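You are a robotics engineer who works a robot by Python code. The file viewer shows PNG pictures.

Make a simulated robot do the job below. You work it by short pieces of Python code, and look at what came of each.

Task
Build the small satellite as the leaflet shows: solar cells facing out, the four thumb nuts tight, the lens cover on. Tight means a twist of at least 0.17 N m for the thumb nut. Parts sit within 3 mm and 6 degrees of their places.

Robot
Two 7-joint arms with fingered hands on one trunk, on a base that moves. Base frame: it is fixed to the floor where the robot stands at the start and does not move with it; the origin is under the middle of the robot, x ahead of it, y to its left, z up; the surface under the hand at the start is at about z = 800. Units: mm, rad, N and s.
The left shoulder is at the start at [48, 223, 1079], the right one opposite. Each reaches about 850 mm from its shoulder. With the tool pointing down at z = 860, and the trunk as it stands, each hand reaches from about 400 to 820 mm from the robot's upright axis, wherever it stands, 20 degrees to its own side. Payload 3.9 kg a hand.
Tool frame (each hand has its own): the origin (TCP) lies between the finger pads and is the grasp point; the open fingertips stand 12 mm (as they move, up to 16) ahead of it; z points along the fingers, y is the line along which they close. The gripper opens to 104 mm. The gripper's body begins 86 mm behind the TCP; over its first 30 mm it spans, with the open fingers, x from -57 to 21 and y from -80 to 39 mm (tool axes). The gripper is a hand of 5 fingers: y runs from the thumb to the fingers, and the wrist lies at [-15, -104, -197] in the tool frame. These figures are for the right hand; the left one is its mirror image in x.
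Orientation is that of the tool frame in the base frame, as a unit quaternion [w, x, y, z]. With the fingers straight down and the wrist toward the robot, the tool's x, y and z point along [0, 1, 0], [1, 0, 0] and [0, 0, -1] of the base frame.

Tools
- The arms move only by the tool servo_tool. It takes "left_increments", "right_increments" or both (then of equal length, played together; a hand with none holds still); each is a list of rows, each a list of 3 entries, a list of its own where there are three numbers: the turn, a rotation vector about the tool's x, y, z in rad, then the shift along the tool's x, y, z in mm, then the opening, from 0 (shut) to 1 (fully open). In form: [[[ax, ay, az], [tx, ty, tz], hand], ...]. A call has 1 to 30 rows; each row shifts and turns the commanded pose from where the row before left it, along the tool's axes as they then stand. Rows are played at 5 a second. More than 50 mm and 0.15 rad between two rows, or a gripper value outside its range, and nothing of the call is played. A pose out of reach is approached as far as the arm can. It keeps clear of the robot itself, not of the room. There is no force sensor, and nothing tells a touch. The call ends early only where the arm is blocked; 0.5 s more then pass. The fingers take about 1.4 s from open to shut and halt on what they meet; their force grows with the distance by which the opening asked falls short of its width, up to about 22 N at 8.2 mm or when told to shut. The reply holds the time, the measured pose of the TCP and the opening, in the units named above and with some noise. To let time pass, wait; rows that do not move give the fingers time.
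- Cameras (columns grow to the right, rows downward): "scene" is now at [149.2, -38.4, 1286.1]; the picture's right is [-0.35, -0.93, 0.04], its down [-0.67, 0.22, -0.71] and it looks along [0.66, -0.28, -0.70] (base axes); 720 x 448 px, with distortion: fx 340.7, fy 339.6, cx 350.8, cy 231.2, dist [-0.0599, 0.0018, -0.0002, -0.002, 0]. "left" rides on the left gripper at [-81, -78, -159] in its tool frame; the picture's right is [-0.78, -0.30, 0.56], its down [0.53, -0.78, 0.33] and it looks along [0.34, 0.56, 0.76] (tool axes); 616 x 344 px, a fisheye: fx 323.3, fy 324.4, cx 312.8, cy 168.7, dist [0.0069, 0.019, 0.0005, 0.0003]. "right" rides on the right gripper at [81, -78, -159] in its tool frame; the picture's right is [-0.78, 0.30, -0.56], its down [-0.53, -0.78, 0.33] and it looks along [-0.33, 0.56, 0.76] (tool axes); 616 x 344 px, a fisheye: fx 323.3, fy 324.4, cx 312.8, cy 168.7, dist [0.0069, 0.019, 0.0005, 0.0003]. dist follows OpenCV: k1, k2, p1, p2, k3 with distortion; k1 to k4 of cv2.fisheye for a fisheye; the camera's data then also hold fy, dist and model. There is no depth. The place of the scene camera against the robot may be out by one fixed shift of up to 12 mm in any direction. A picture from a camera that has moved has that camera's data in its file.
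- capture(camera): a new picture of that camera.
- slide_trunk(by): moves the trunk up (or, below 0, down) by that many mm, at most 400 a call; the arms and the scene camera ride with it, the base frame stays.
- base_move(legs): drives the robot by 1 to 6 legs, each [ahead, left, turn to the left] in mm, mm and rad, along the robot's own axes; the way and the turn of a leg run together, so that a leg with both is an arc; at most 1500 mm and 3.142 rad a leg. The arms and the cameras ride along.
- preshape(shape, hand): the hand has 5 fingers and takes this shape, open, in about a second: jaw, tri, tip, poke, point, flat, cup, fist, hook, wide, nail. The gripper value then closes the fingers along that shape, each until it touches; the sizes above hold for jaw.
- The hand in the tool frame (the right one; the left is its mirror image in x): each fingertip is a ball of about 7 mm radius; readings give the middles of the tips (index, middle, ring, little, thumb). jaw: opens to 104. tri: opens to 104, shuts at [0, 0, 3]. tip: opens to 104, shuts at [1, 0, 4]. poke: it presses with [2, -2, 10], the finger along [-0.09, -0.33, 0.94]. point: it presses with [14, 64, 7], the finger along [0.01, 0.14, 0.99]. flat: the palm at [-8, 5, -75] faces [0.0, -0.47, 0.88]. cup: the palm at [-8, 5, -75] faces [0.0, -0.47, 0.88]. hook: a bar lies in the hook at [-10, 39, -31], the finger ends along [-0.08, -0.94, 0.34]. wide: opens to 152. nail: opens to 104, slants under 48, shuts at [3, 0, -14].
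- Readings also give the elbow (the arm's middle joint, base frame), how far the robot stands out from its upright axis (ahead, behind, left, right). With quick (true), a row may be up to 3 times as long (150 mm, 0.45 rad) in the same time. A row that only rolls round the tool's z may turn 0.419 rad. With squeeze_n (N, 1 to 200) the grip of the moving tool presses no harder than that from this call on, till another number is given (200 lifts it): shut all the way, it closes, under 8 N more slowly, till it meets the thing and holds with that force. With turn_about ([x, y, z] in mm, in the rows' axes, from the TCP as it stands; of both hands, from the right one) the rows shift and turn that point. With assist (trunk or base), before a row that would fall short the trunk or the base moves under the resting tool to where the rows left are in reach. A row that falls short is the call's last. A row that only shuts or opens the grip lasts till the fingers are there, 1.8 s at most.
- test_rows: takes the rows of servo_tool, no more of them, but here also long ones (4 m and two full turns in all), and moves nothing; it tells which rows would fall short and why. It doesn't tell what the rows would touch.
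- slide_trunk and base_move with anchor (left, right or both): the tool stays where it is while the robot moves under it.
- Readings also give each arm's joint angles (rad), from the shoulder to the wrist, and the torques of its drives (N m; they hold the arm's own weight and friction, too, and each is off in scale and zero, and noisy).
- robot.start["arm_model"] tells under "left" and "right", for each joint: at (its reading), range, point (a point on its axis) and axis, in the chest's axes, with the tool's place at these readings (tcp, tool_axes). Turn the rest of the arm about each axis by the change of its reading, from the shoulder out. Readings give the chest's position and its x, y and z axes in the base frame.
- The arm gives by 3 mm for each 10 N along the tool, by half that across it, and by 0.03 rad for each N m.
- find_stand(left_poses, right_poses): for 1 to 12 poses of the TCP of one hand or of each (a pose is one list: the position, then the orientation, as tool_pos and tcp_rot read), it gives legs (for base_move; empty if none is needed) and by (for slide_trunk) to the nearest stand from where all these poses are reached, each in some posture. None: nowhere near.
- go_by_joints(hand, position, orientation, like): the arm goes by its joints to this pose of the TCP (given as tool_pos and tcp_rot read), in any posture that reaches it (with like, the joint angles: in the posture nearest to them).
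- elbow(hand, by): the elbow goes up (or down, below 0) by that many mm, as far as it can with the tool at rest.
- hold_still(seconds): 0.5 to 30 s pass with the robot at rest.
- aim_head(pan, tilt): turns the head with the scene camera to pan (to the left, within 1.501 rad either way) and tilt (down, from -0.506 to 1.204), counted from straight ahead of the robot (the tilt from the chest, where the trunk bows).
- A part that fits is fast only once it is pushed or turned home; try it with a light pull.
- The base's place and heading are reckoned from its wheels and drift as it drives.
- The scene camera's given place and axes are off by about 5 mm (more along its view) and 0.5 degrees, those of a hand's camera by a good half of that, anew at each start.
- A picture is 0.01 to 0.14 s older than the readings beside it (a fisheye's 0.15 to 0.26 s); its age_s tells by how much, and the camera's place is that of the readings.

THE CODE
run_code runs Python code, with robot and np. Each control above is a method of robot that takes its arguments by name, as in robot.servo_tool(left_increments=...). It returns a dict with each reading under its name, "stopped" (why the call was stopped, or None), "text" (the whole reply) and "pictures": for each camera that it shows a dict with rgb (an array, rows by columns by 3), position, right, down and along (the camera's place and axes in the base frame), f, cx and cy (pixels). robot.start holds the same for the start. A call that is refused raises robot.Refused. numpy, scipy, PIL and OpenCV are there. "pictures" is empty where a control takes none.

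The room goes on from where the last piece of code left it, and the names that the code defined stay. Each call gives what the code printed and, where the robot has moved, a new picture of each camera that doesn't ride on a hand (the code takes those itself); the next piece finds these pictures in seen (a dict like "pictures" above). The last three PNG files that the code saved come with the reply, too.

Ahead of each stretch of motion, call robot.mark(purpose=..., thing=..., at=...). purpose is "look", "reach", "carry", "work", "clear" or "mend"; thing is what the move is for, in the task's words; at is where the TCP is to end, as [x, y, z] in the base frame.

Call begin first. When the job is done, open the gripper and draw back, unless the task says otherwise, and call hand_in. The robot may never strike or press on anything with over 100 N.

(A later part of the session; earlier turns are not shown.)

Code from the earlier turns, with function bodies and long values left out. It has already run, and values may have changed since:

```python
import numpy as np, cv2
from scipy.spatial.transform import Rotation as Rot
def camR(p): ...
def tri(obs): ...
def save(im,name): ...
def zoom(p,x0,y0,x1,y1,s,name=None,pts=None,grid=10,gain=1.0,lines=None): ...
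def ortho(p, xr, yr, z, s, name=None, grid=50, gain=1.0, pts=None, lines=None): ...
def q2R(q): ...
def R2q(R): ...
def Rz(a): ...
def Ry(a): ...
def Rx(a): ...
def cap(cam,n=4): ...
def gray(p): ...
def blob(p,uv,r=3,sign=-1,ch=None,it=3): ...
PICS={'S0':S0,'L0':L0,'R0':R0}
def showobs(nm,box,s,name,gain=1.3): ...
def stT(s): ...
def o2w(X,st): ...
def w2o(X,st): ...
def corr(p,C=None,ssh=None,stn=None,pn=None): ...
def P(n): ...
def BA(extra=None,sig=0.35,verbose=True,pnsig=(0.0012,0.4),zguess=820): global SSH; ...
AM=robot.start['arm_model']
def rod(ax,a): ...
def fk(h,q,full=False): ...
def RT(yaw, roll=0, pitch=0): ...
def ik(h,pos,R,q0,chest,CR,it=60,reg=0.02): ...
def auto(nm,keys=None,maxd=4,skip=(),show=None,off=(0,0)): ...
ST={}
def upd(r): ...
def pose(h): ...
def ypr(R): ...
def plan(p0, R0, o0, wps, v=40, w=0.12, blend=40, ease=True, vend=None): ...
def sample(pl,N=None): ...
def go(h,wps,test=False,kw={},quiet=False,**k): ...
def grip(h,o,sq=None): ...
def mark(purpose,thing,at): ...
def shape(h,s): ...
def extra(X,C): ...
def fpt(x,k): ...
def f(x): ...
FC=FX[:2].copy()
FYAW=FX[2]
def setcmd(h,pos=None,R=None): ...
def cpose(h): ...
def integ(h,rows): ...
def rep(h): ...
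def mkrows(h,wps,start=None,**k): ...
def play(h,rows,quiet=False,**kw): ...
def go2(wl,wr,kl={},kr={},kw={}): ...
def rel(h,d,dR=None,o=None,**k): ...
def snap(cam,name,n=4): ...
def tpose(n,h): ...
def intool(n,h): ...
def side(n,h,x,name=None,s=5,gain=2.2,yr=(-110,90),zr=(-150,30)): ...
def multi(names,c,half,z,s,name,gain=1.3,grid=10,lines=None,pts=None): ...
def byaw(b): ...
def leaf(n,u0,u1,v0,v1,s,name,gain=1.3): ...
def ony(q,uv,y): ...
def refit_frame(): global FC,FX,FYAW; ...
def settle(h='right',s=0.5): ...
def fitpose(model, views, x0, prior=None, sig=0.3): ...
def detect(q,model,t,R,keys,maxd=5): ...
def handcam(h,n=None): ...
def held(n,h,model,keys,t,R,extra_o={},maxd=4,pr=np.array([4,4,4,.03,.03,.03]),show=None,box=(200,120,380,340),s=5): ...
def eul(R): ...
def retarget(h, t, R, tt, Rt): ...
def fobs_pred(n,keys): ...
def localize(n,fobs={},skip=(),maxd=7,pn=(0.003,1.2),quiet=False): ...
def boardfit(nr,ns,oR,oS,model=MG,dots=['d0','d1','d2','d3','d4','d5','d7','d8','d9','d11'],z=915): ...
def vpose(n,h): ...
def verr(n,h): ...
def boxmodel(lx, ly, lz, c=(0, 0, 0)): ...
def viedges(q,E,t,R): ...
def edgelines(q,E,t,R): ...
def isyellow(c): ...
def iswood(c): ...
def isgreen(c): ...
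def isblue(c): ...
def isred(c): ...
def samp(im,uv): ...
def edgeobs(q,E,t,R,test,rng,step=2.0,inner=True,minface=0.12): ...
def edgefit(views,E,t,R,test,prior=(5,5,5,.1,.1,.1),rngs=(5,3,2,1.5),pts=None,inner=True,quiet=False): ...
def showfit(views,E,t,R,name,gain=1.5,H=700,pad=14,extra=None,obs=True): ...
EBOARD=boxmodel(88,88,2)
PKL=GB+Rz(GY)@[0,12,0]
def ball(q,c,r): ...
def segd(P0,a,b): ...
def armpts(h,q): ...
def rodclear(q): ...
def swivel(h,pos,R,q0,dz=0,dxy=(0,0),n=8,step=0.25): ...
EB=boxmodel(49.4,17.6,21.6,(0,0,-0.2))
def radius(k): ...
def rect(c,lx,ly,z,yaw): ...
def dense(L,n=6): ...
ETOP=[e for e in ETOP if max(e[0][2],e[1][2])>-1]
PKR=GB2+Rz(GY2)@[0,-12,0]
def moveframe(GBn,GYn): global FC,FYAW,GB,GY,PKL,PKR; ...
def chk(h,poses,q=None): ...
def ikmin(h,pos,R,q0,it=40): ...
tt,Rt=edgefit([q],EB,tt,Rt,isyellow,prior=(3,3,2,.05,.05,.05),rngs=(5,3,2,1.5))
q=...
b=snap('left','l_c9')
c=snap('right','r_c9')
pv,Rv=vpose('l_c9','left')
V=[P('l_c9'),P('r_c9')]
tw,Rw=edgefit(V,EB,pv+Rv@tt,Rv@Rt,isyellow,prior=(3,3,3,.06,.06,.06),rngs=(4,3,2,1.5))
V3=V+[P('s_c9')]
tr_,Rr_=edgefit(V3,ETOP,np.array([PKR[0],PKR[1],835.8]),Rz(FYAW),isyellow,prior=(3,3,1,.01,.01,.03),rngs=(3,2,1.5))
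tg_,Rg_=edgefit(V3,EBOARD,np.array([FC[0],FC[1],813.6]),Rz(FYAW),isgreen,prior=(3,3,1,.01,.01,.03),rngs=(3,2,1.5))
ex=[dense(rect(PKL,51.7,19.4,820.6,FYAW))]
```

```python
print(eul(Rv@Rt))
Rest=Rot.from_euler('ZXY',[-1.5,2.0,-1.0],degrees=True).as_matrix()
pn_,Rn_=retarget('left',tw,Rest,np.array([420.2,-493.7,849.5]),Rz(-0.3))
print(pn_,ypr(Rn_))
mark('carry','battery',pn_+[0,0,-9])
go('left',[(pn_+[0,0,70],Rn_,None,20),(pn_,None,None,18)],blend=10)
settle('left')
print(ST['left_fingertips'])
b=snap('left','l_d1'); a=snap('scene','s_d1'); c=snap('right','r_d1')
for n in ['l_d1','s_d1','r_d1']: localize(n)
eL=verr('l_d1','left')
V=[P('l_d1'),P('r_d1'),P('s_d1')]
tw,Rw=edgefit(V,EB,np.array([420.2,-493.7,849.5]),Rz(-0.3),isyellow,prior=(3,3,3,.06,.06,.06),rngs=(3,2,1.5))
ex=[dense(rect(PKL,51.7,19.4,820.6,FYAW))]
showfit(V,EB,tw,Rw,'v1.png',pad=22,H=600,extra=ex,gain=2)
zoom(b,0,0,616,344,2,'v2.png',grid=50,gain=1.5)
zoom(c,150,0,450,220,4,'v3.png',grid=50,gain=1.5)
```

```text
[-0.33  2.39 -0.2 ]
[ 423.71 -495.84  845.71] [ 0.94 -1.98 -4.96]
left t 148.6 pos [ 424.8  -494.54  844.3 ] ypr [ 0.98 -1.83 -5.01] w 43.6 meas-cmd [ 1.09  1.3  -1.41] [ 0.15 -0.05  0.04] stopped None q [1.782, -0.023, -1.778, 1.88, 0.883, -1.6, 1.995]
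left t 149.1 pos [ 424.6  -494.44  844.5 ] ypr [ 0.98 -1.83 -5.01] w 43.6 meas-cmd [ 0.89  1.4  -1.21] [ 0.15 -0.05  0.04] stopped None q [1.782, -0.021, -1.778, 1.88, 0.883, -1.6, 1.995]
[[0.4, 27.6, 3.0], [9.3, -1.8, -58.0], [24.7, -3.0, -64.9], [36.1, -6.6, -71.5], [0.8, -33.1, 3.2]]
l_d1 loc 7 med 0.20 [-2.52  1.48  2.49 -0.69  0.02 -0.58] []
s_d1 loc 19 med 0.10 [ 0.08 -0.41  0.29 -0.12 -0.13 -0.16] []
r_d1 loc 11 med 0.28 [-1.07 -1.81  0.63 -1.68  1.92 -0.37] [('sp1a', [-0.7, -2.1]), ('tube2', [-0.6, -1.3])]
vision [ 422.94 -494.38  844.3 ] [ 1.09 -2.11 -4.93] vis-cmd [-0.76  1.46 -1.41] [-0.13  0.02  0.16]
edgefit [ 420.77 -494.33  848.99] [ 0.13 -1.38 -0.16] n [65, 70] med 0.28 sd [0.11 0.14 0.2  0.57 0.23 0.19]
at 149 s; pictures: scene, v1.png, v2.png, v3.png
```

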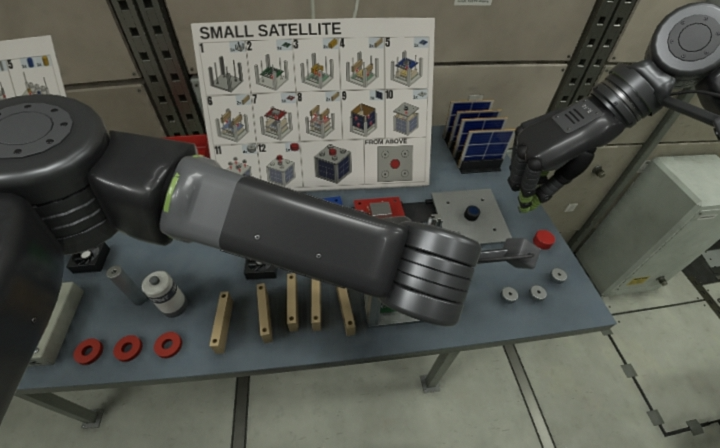

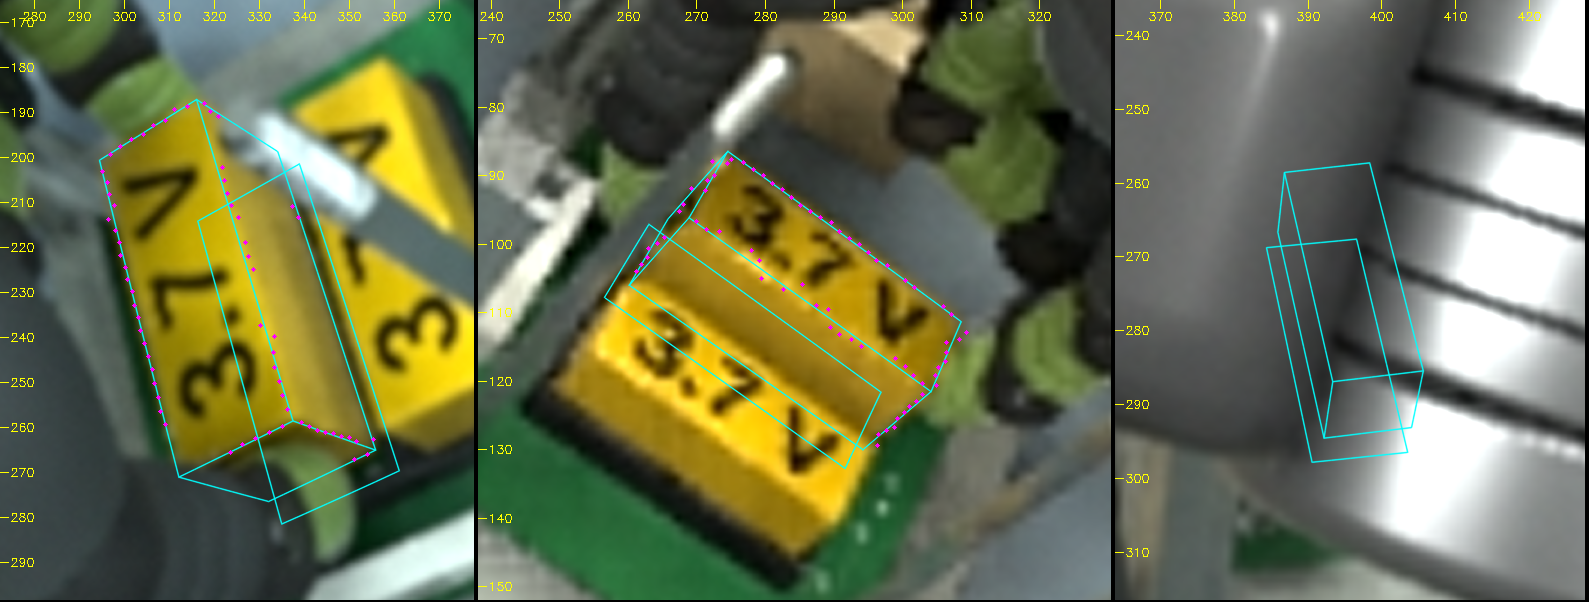

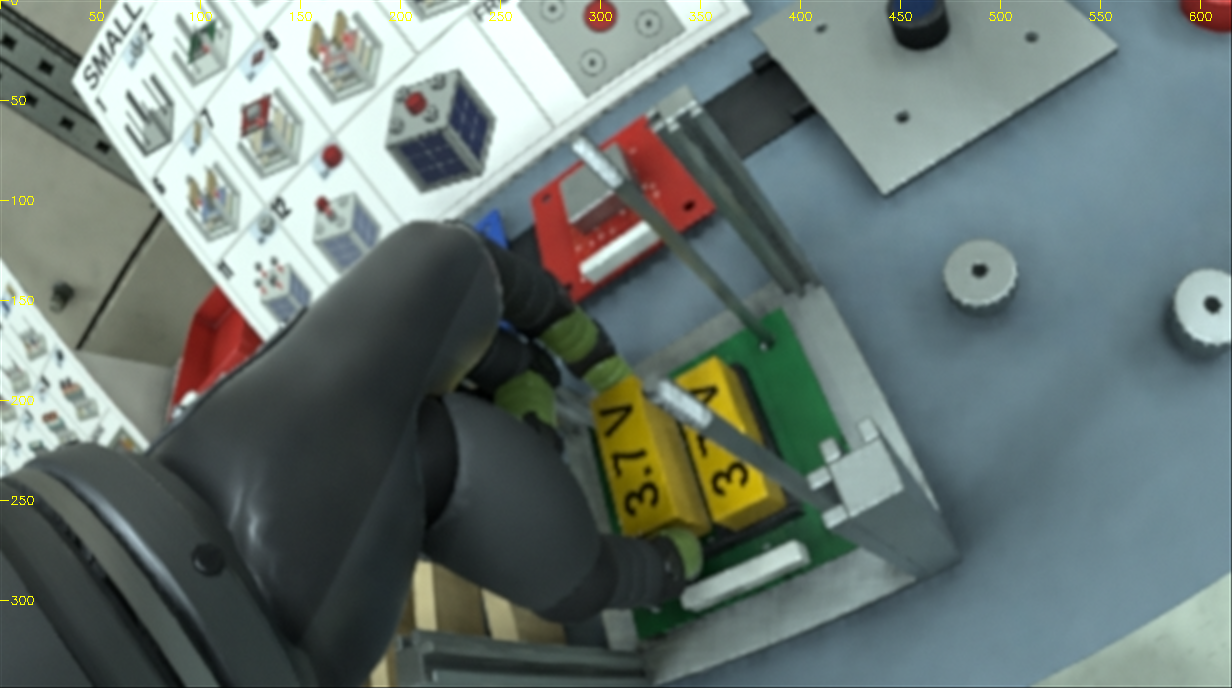

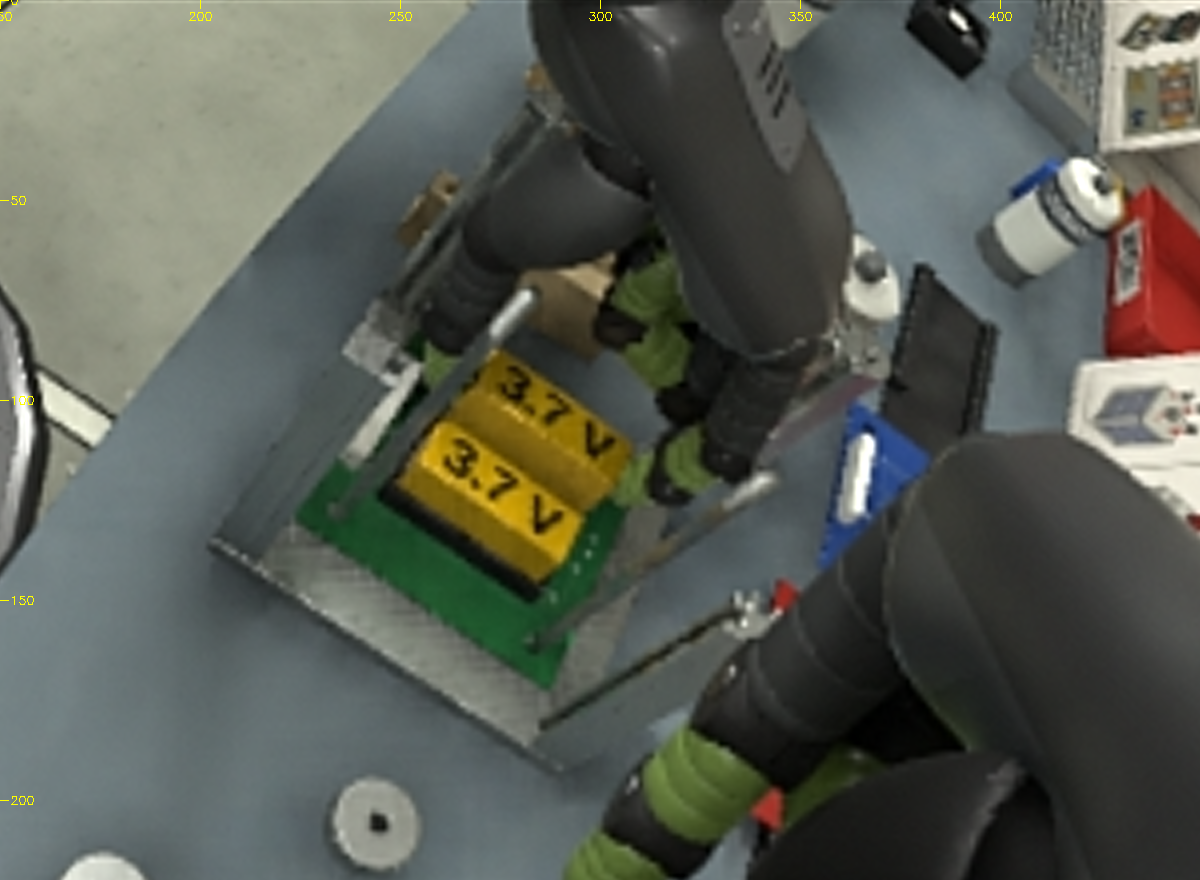

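```python
def shiftof(n1,n2,box):
    x0,y0,x1,y1=box; A=gray(PICS[n1]); B=gray(PICS[n2])
    W=np.eye(2,3,dtype=np.float32); m=np.zeros(A.shape,np.uint8); m[y0:y1,x0:x1]=1
    try:
        cc,W=cv2.findTransformECC(A[y0:y1,x0:x1].copy(),B[y0:y1,x0:x1].copy(),W,cv2.MOTION_TRANSLATION,(3,100,1e-5),None,1)
    except Exception as e: return None
    return W[:,2],round(cc,3)
print('frame',shiftof('r_c9','r_d1',(200,125,300,190)),'nut',shiftof('r_c9','r_d1',(155,190,265,245)),'plate',shiftof('r_c9','r_d1',(255,285,345,340)))
localize('r_d1',skip=('sp1a','tube2','sp1b','sp2a','sp2b','sp3a','sp3b'))
V=[P('l_d1'),P('r_d1')]
for v in V:
    tg_,Rg_=edgefit([v],EBOARD,np.array([420.14,-505.7,813.5]),Rz(-0.3),isgreen,prior=(3,3,.2,.002,.002,.01),rngs=(3,2,1.5))
    tr_,Rr_=edgefit([v],ETOP,np.array([419.6,-517.8,836.3]),Rz(-0.6),isyellow,prior=(3,3,.2,.002,.002,.01),rngs=(3,2,1.5))
    t_,R_=edgefit([v],EB,np.array([420.5,-494,849.2]),Rz(-0.3),isyellow,prior=(3,3,.3,.02,.02,.02),rngs=(3,2,1.5))
pv,Rv=vpose('l_d1','left'); print(pv+Rv@np.array([-1.2,-1.6,-5.3]))
q=handcam('left','l_d1'); tt2,Rt2=edgefit([q],EB,tt,Rt,isyellow,prior=(3,3,2,.05,.05,.05),rngs=(3,2,1.5)); print(pv+Rv@tt2,eul(Rv@Rt2))
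q=handcam('left','l_c9'); tt3,Rt3=edgefit([q],EB,tt,Rt,isyellow,prior=(3,3,2,.05,.05,.05),rngs=(3,2,1.5))
tw,Rw=edgefit(V,EB,np.array([420.2,-493.7,849.5]),Rz(-0.3),isyellow,prior=(3,3,3,.06,.06,.06),rngs=(3,2,1.5))
```

```text
frame (array([-0.13,  0.15], dtype=float32), 0.94) nut (array([-0.06,  0.18], dtype=float32), 0.985) plate (array([-0.08,  0.13], dtype=float32), 0.992)
r_d1 loc 9 med 0.20 [-0.31 -0.78 -0.36 -1.4   1.76 -0.37] []
edgefit [ 420.41 -505.44  812.79] [-0.37 -0.01 -0.  ] n [116] med 0.14 sd [0.06 0.05 0.12 0.04 0.04 0.07]
edgefit [ 419.48 -517.92  836.33] [-0.67  0.   -0.01] n [48] med 0.16 sd [0.07 0.05 0.07 0.04 0.04 0.12]
edgefit [ 420.63 -494.66  849.19] [0.19 0.02 0.12] n [67] med 0.26 sd [0.08 0.08 0.1  0.33 0.22 0.2 ]
edgefit [ 420.29 -505.11  813.48] [-0.49  0.    0.01] n [88] med 0.20 sd [0.09 0.1  0.07 0.04 0.04 0.12]
edgefit [ 419.84 -517.85  836.3 ] [-0.56  0.   -0.  ] n [40] med 0.13 sd [0.11 0.12 0.07 0.04 0.04 0.18]
edgefit [ 420.97 -493.68  849.21] [-0.65 -5.95  0.1 ] n [75] med 0.29 sd [0.11 0.16 0.1  0.76 0.35 0.43]
[ 420.91 -495.43  849.48]
edgefit [-0.88 -2.31 -5.84] [ -89.41   -2.6  -174.34] n [69] med 0.32 sd [0.29 0.25 0.51 0.35 0.5  0.26]
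[ 420.15 -495.11  849.95] [0.73 0.53 0.71]
edgefit [-0.93 -1.9  -5.2 ] [ -87.69   -2.61 -174.78] n [93] med 0.23 sd [0.23 0.2  0.43 0.3  0.24 0.18]
edgefit [ 420.99 -494.27  848.7 ] [-0.03 -0.39 -0.19] n [67, 69] med 0.36 sd [0.12 0.14 0.21 0.53 0.26 0.19]
at 149 s; pictures: none, as the robot has not moved
```

```python
pc,Rc=cpose('left')
go('left',[(pc+[-0.5,0.9,-3],Rz(-0.4)@Rc,None,4),(pc+[-0.5,0.9,-9.3],None,None,3)],blend=1)
settle('left')
print(ST['left_fingertips'])
b=snap('left','l_d2'); c=snap('right','r_d2')
print('frame',shiftof('r_d1','r_d2',(200,125,300,190)),'nut',shiftof('r_d1','r_d2',(155,190,265,245)))
localize('l_d2'); localize('r_d2',skip=('sp1a','tube2','sp1b','sp2a','sp2b','sp3a','sp3b'))
eL=verr('l_d2','left')
V=[P('l_d2'),P('r_d2')]
tw,Rw=edgefit(V,ETOP,np.array([420.2,-493.7,840]),Rz(-0.3),isyellow,prior=(3,3,3,.06,.06,.06),rngs=(3,2,1.5))
tg_,Rg_=edgefit(V,EBOARD,np.array([420.14,-505.7,813.5]),Rz(-0.3),isgreen,prior=(3,3,.2,.002,.002,.01),rngs=(3,2,1.5))
save(np.hstack([zoom(PICS['l_d1'],270,160,420,310,5,gain=2),zoom(b,270,160,420,310,5,gain=2)]),'v1.png')
save(np.hstack([zoom(PICS['r_d1'],225,60,335,170,7,gain=2),zoom(c,225,60,335,170,7,gain=2)]),'v2.png')
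```

```text
left t 150.5 pos [ 424.2  -491.74  834.8 ] ypr [ 0.49 -1.81 -5.02] w 43.7 meas-cmd [ 0.99  3.2  -1.61] [ 0.17 -0.06 -0.04] stopped None q [1.768, -0.017, -1.796, 1.887, 0.862, -1.592, 2.0]
left t 151.0 pos [ 424.2  -491.74  834.7 ] ypr [ 0.49 -1.89 -4.94] w 43.7 meas-cmd [ 0.99  3.2  -1.71] [ 0.09  0.02 -0.05] stopped None q [1.768, -0.017, -1.796, 1.887, 0.864, -1.592, 2.0]
[[0.4, 27.6, 3.0], [9.3, -1.8, -58.0], [24.7, -3.0, -64.9], [36.1, -6.6, -71.5], [0.8, -33.1, 3.2]]
frame (array([ 0.04, -0.18], dtype=float32), 0.978) nut (array([ 0.01, -0.08], dtype=float32), 0.992)
l_d2 loc 6 med 0.20 [-2.71  1.18  1.56 -0.1   0.59  0.69] [('rFL', [0.8, -0.1])]
r_d2 loc 9 med 0.26 [-1.56 -1.57  0.84 -1.53  1.87 -0.52] []
vision [ 421.78 -492.66  835.44] [ 0.6  -2.09 -4.86] vis-cmd [-1.42  2.28 -0.97] [-0.11  0.1   0.06]
edgefit [ 419.47 -493.04  840.06] [ 0.31  1.03 -0.09] n [68, 57] med 0.32 sd [0.17 0.15 0.27 0.48 0.3  0.18]
edgefit [ 419.96 -505.43  813.14] [-0.22 -0.43  0.01] n [104, 83] med 0.19 sd [0.06 0.06 0.11 0.1  0.04 0.07]
at 151 s; pictures: scene, v1.png, v2.png
```

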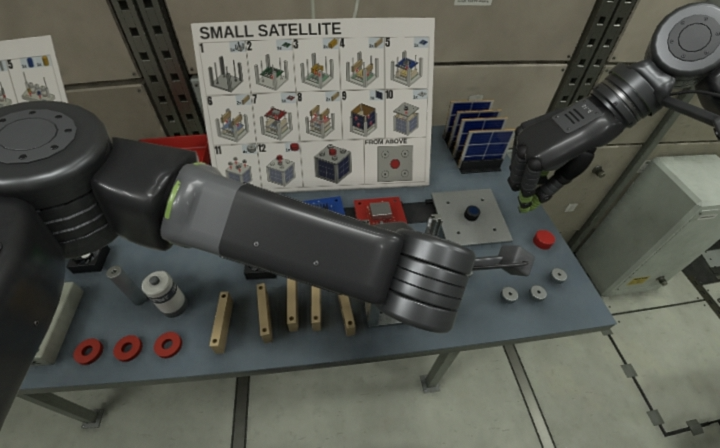

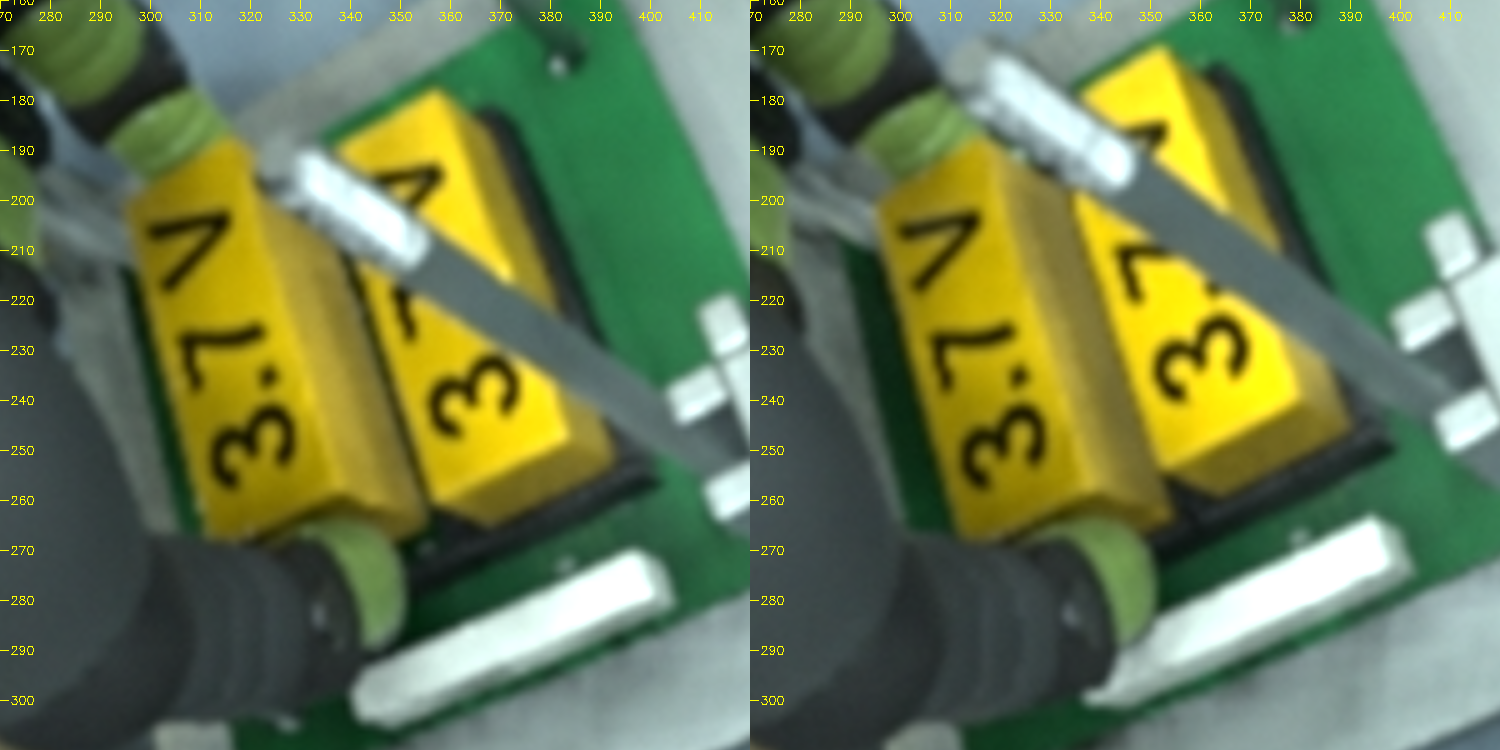

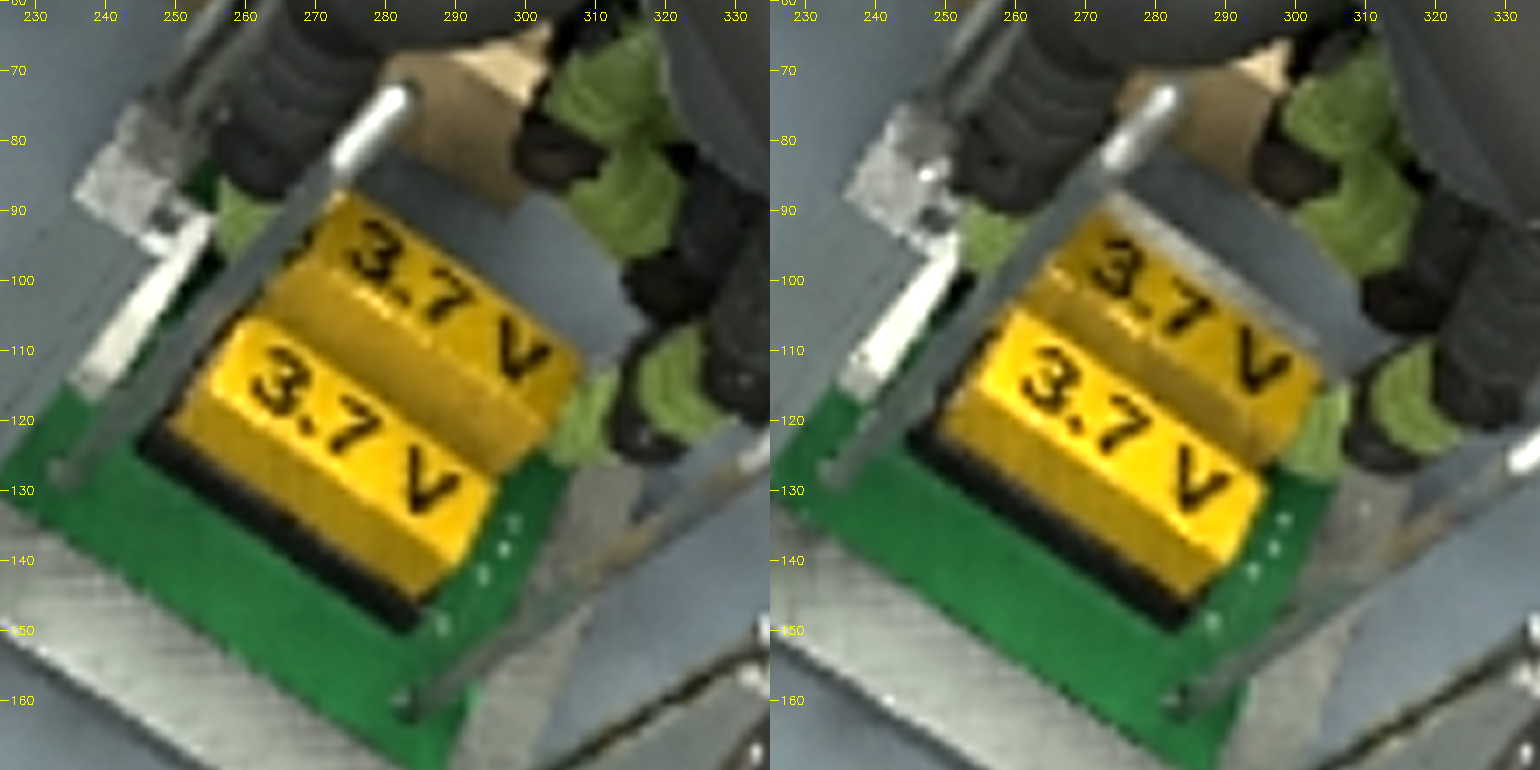

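```python
grip('left',0.55)
b=snap('left','l_d3'); c=snap('right','r_d3')
print('frame',shiftof('r_d2','r_d3',(200,125,300,190)),'nut',shiftof('r_d2','r_d3',(155,190,265,245)))
localize('l_d3'); localize('r_d3',skip=('sp1a','tube2','sp1b','sp2a','sp2b','sp3a','sp3b'))
V=[P('l_d3'),P('r_d3')]
tw,Rw=edgefit(V,ETOP,np.array([420.2,-493.7,837]),Rz(-0.3),isyellow,prior=(3,3,3,.06,.06,.06),rngs=(3,2,1.5))
save(np.hstack([zoom(b,270,160,420,310,5,gain=2),zoom(c,225,60,335,170,750/110+1e-3,gain=2)[:750]]),'v1.png')
```

```text
left t 152.5 pos [ 423.4  -494.44  836.2 ] ypr [ 0.33 -1.72 -5.26] w 57.2 meas-cmd [ 0.19  0.5  -0.21] [ 0.26 -0.3  -0.2 ] stopped None q [1.77, -0.021, -1.796, 1.887, 0.862, -1.593, 2.0]
[[-0.4, 35.8, 4.2], [8.9, -6.5, -45.7], [25.4, -6.9, -56.9], [37.0, -7.3, -63.4], [1.2, -33.3, 3.2]]
frame (array([-0.05, -1.08], dtype=float32), 0.978) nut (array([ 0.15, -0.32], dtype=float32), 0.976)
l_d3 loc 6 med 0.28 [-2.43  1.35  0.06 -1.13  0.73  0.59] [('rFL', [0.8, -0.0])]
r_d3 loc 8 med 0.22 [-0.93 -1.94 -1.13 -0.39  1.86 -0.11] [('tFR', [0.6, -0.4])]
edgefit [ 419.53 -493.13  837.33] [0.53 4.22 0.49] n [64, 57] med 0.25 sd [0.15 0.14 0.25 0.49 0.32 0.21]
at 153 s; pictures: scene, v1.png
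```

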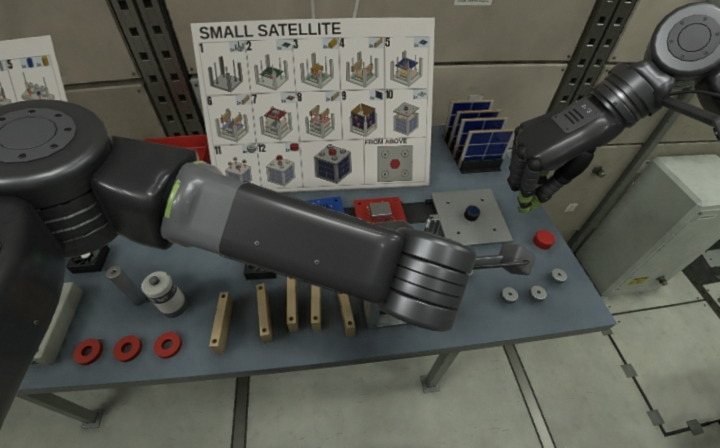

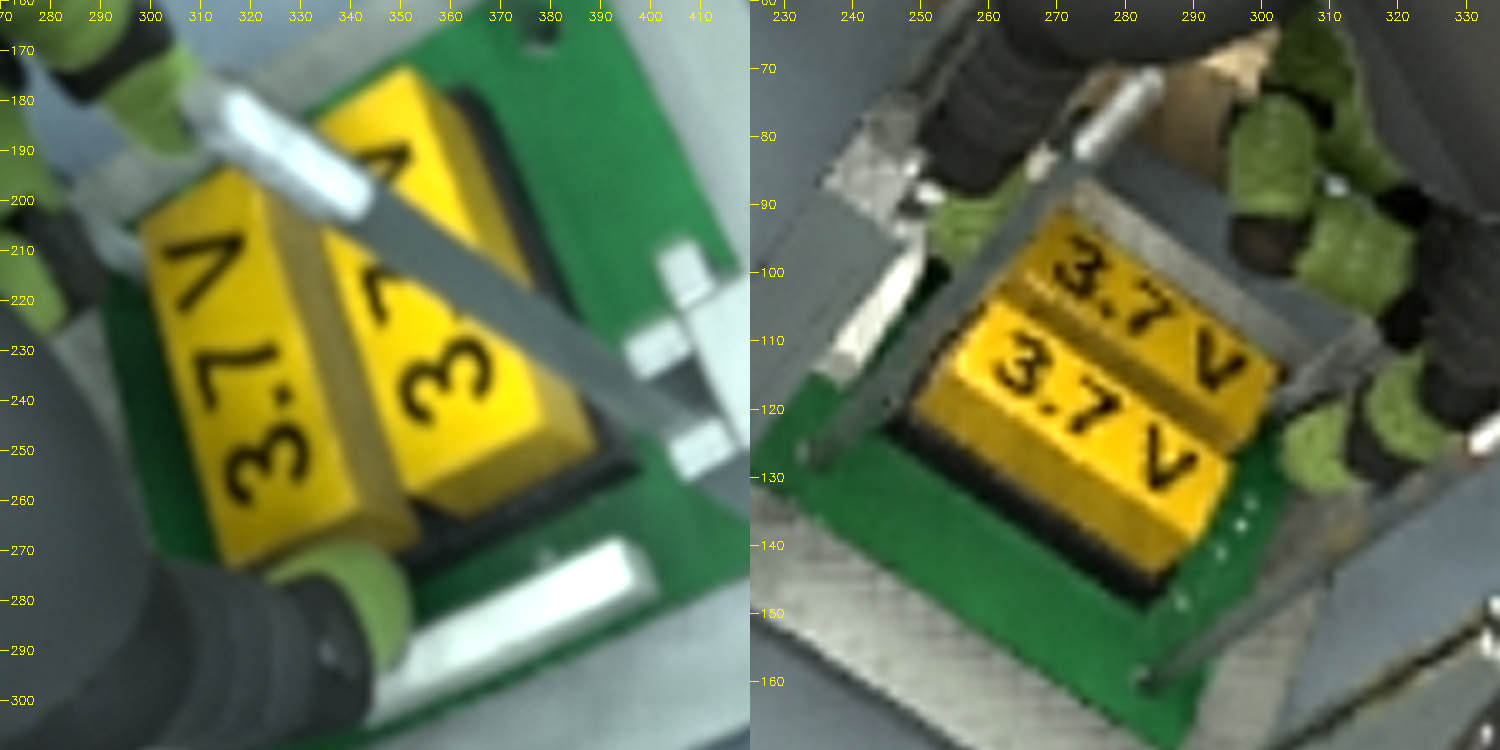

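```python
pc,Rc=cpose('left')
top=np.array([421.5,-495.0,858.])
mark('work','battery',top+[0,0,-15])
go('left',[(pc+[0,0,16],None,0.55,8),(top+[0,0,2],None,0.0,8)],blend=2)
play('left',[[[0,0,0],[0,0,0],0.0]])
go('left',[(top+[0,0,-14],None,0.0,4)])
print(ST['left_fingertips'],ST['left_joint torques'])
b=snap('left','l_d4'); c=snap('right','r_d4')
print('frame',shiftof('r_d3','r_d4',(200,125,300,190)),'nut',shiftof('r_d3','r_d4',(155,190,265,245)))
save(np.hstack([zoom(b,270,160,420,310,5,gain=2),zoom(c,225,60,335,170,750/110+1e-3,gain=2)[:750]]),'v1.png')
```

```text
left t 155.5 pos [ 421.6  -493.24  858.4 ] ypr [ 0.49 -1.89 -4.94] w 0.0 meas-cmd [ 0.1   1.76 -1.6 ] [ 0.09  0.02 -0.05] stopped None q [1.799, -0.009, -1.747, 1.899, 0.906, -1.618, 1.974]
left t 156.2 pos [ 421.6  -493.14  858.4 ] ypr [ 0.57 -1.89 -4.94] w 0.0 meas-cmd [ 0.1   1.86 -1.6 ] [0.09 0.02 0.03] stopped None q [1.799, -0.009, -1.747, 1.899, 0.906, -1.62, 1.976]
left t 157.9 pos [ 421.5  -494.04  849.6 ] ypr [ 0.56 -2.13 -5.02] w 0.0 meas-cmd [-0.    0.96  5.6 ] [-0.16 -0.06  0.02] stopped None q [1.777, -0.014, -1.763, 1.89, 0.88, -1.609, 1.983]
[[-2.4, 3.2, 3.4], [8.6, -3.0, -55.6], [25.1, -6.3, -62.7], [35.8, -7.3, -66.5], [2.0, -5.5, 3.5]] [8.86, 0.88, 3.26, 0.78, 0.42, 0.31, -0.2]
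frame (array([-1.02, -1.4 ], dtype=float32), 0.96) nut (array([0.38, 0.79], dtype=float32), 0.977)
at 158 s; pictures: scene, v1.png
```

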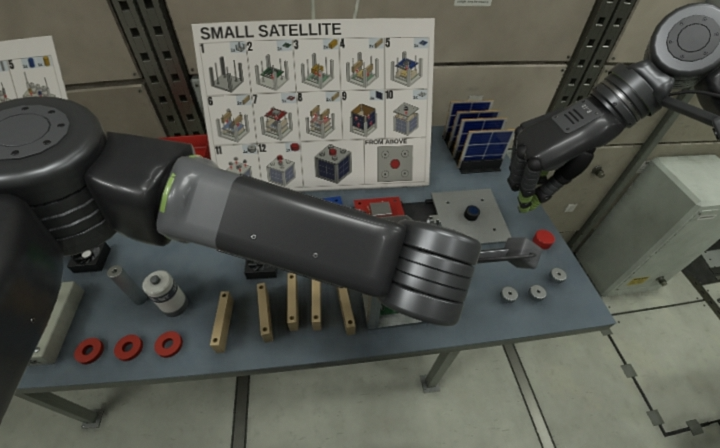

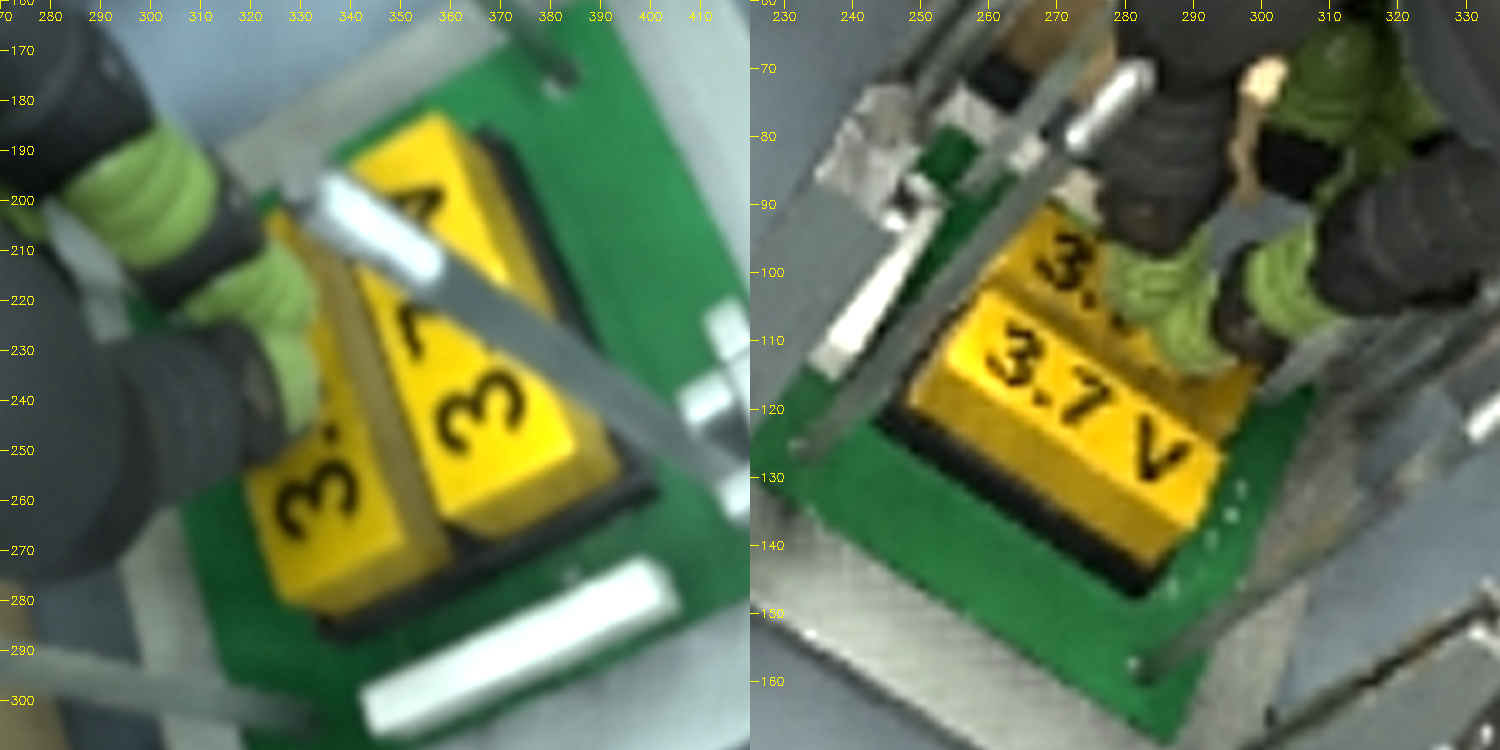

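```python
for n in ['l_c1','l_c4','l_c2']:
    try: localize(n)
    except Exception as e: print(n,e)
ims=[ortho(P(n),(540,780),(-200,100),z,3,grid=20,gain=1.6) for n,z in [('l_c4',810),('s_d1',810)]]
save(np.hstack(ims),'v1.png')
save(np.hstack([zoom(PICS['l_c4'],230,40,420,200,5,gain=1.6),zoom(PICS['s_d1'],60,130,220,240,800/110+1e-3,gain=1.4)[:800]]),'v2.png')
print([k for k in PICS])
```

```text
l_c1 no features
l_c4 no features
l_c2 no features
['S0', 'L0', 'R0', 'S1', 'S2', 'R2', 'L2', 'R3', 'S3', 'R4', 'S4', 'L5', 'R5', 'S5', 'R6a', 'R6', 'S6', 'L6', 'R7', 'R8', 'S8', 'L8', 'R9a', 'R9', 'R10', 'R11', 'S11', 'L11', 'R12', 'S12', 'R13', 'S13', 'L13', 'R14', 'S14', 'R15', 'S15', 'L15', 'R16', 'S16', 'L16', 'L17', 'R17', 'S17', 'R18a', 'R18', 'L18', 'L19', 'S19', 'R19', 'R20', 'R21', 'L21', 'S21', 'L22', 'S22', 'R23', 'R24', 'S24', 'R25', 'S25', 'R26', 'S26', 'R27', 'S27', 'R28', 'R29', 'S29', 's_c1', 'l_c1', 'r_c1', 'l_c2', 's_c2', 'l_c3', 'l_c4', 'l_c5', 's_c5', 'l_c6', 's_c6', 'l_c7', 's_c7', 'l_c8', 'l_c9', 's_c9', 'r_c9', 'l_d1', 's_d1', 'r_d1', 'l_d2', 'r_d2', 'l_d3', 'r_d3', 'l_d4', 'r_d4']
at 158 s; pictures: v1.png
```

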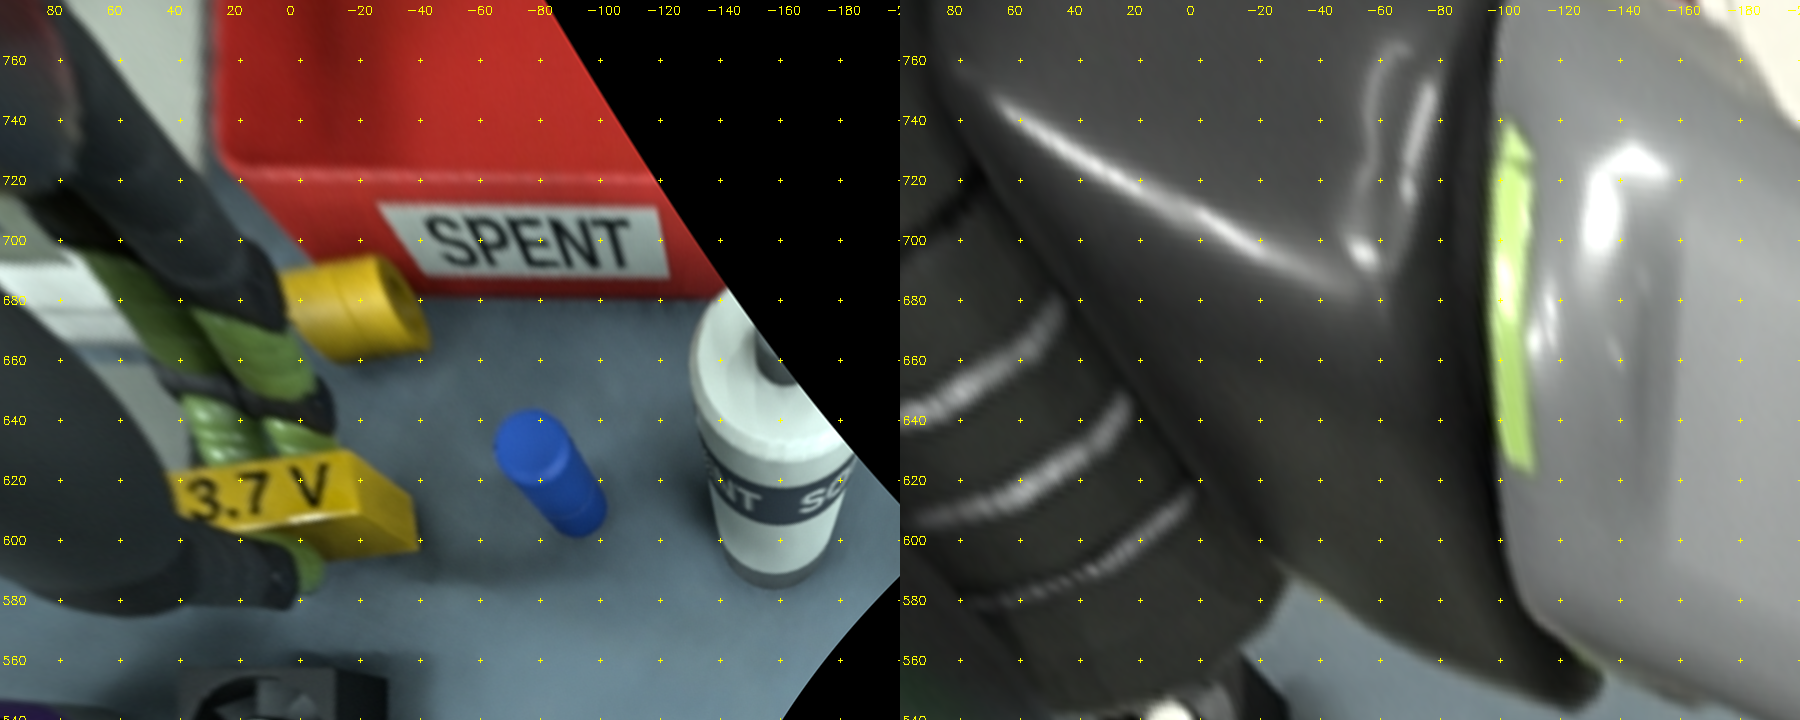

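```python
zoom(PICS['s_c6'],70,140,200,240,9,'v1.png',gain=1.4)
zoom(PICS['l_c1'],230,60,400,230,6,'v2.png',gain=1.6)
ims=[ortho(P(n),(540,760),(-130,120),z,3.2,grid=20,gain=1.6) for n,z in [('s_c6',800),('S0',800)]]
save(np.hstack(ims),'v3.png')
```

```text
at 158 s; pictures: v1.png, v2.png, v3.png
```

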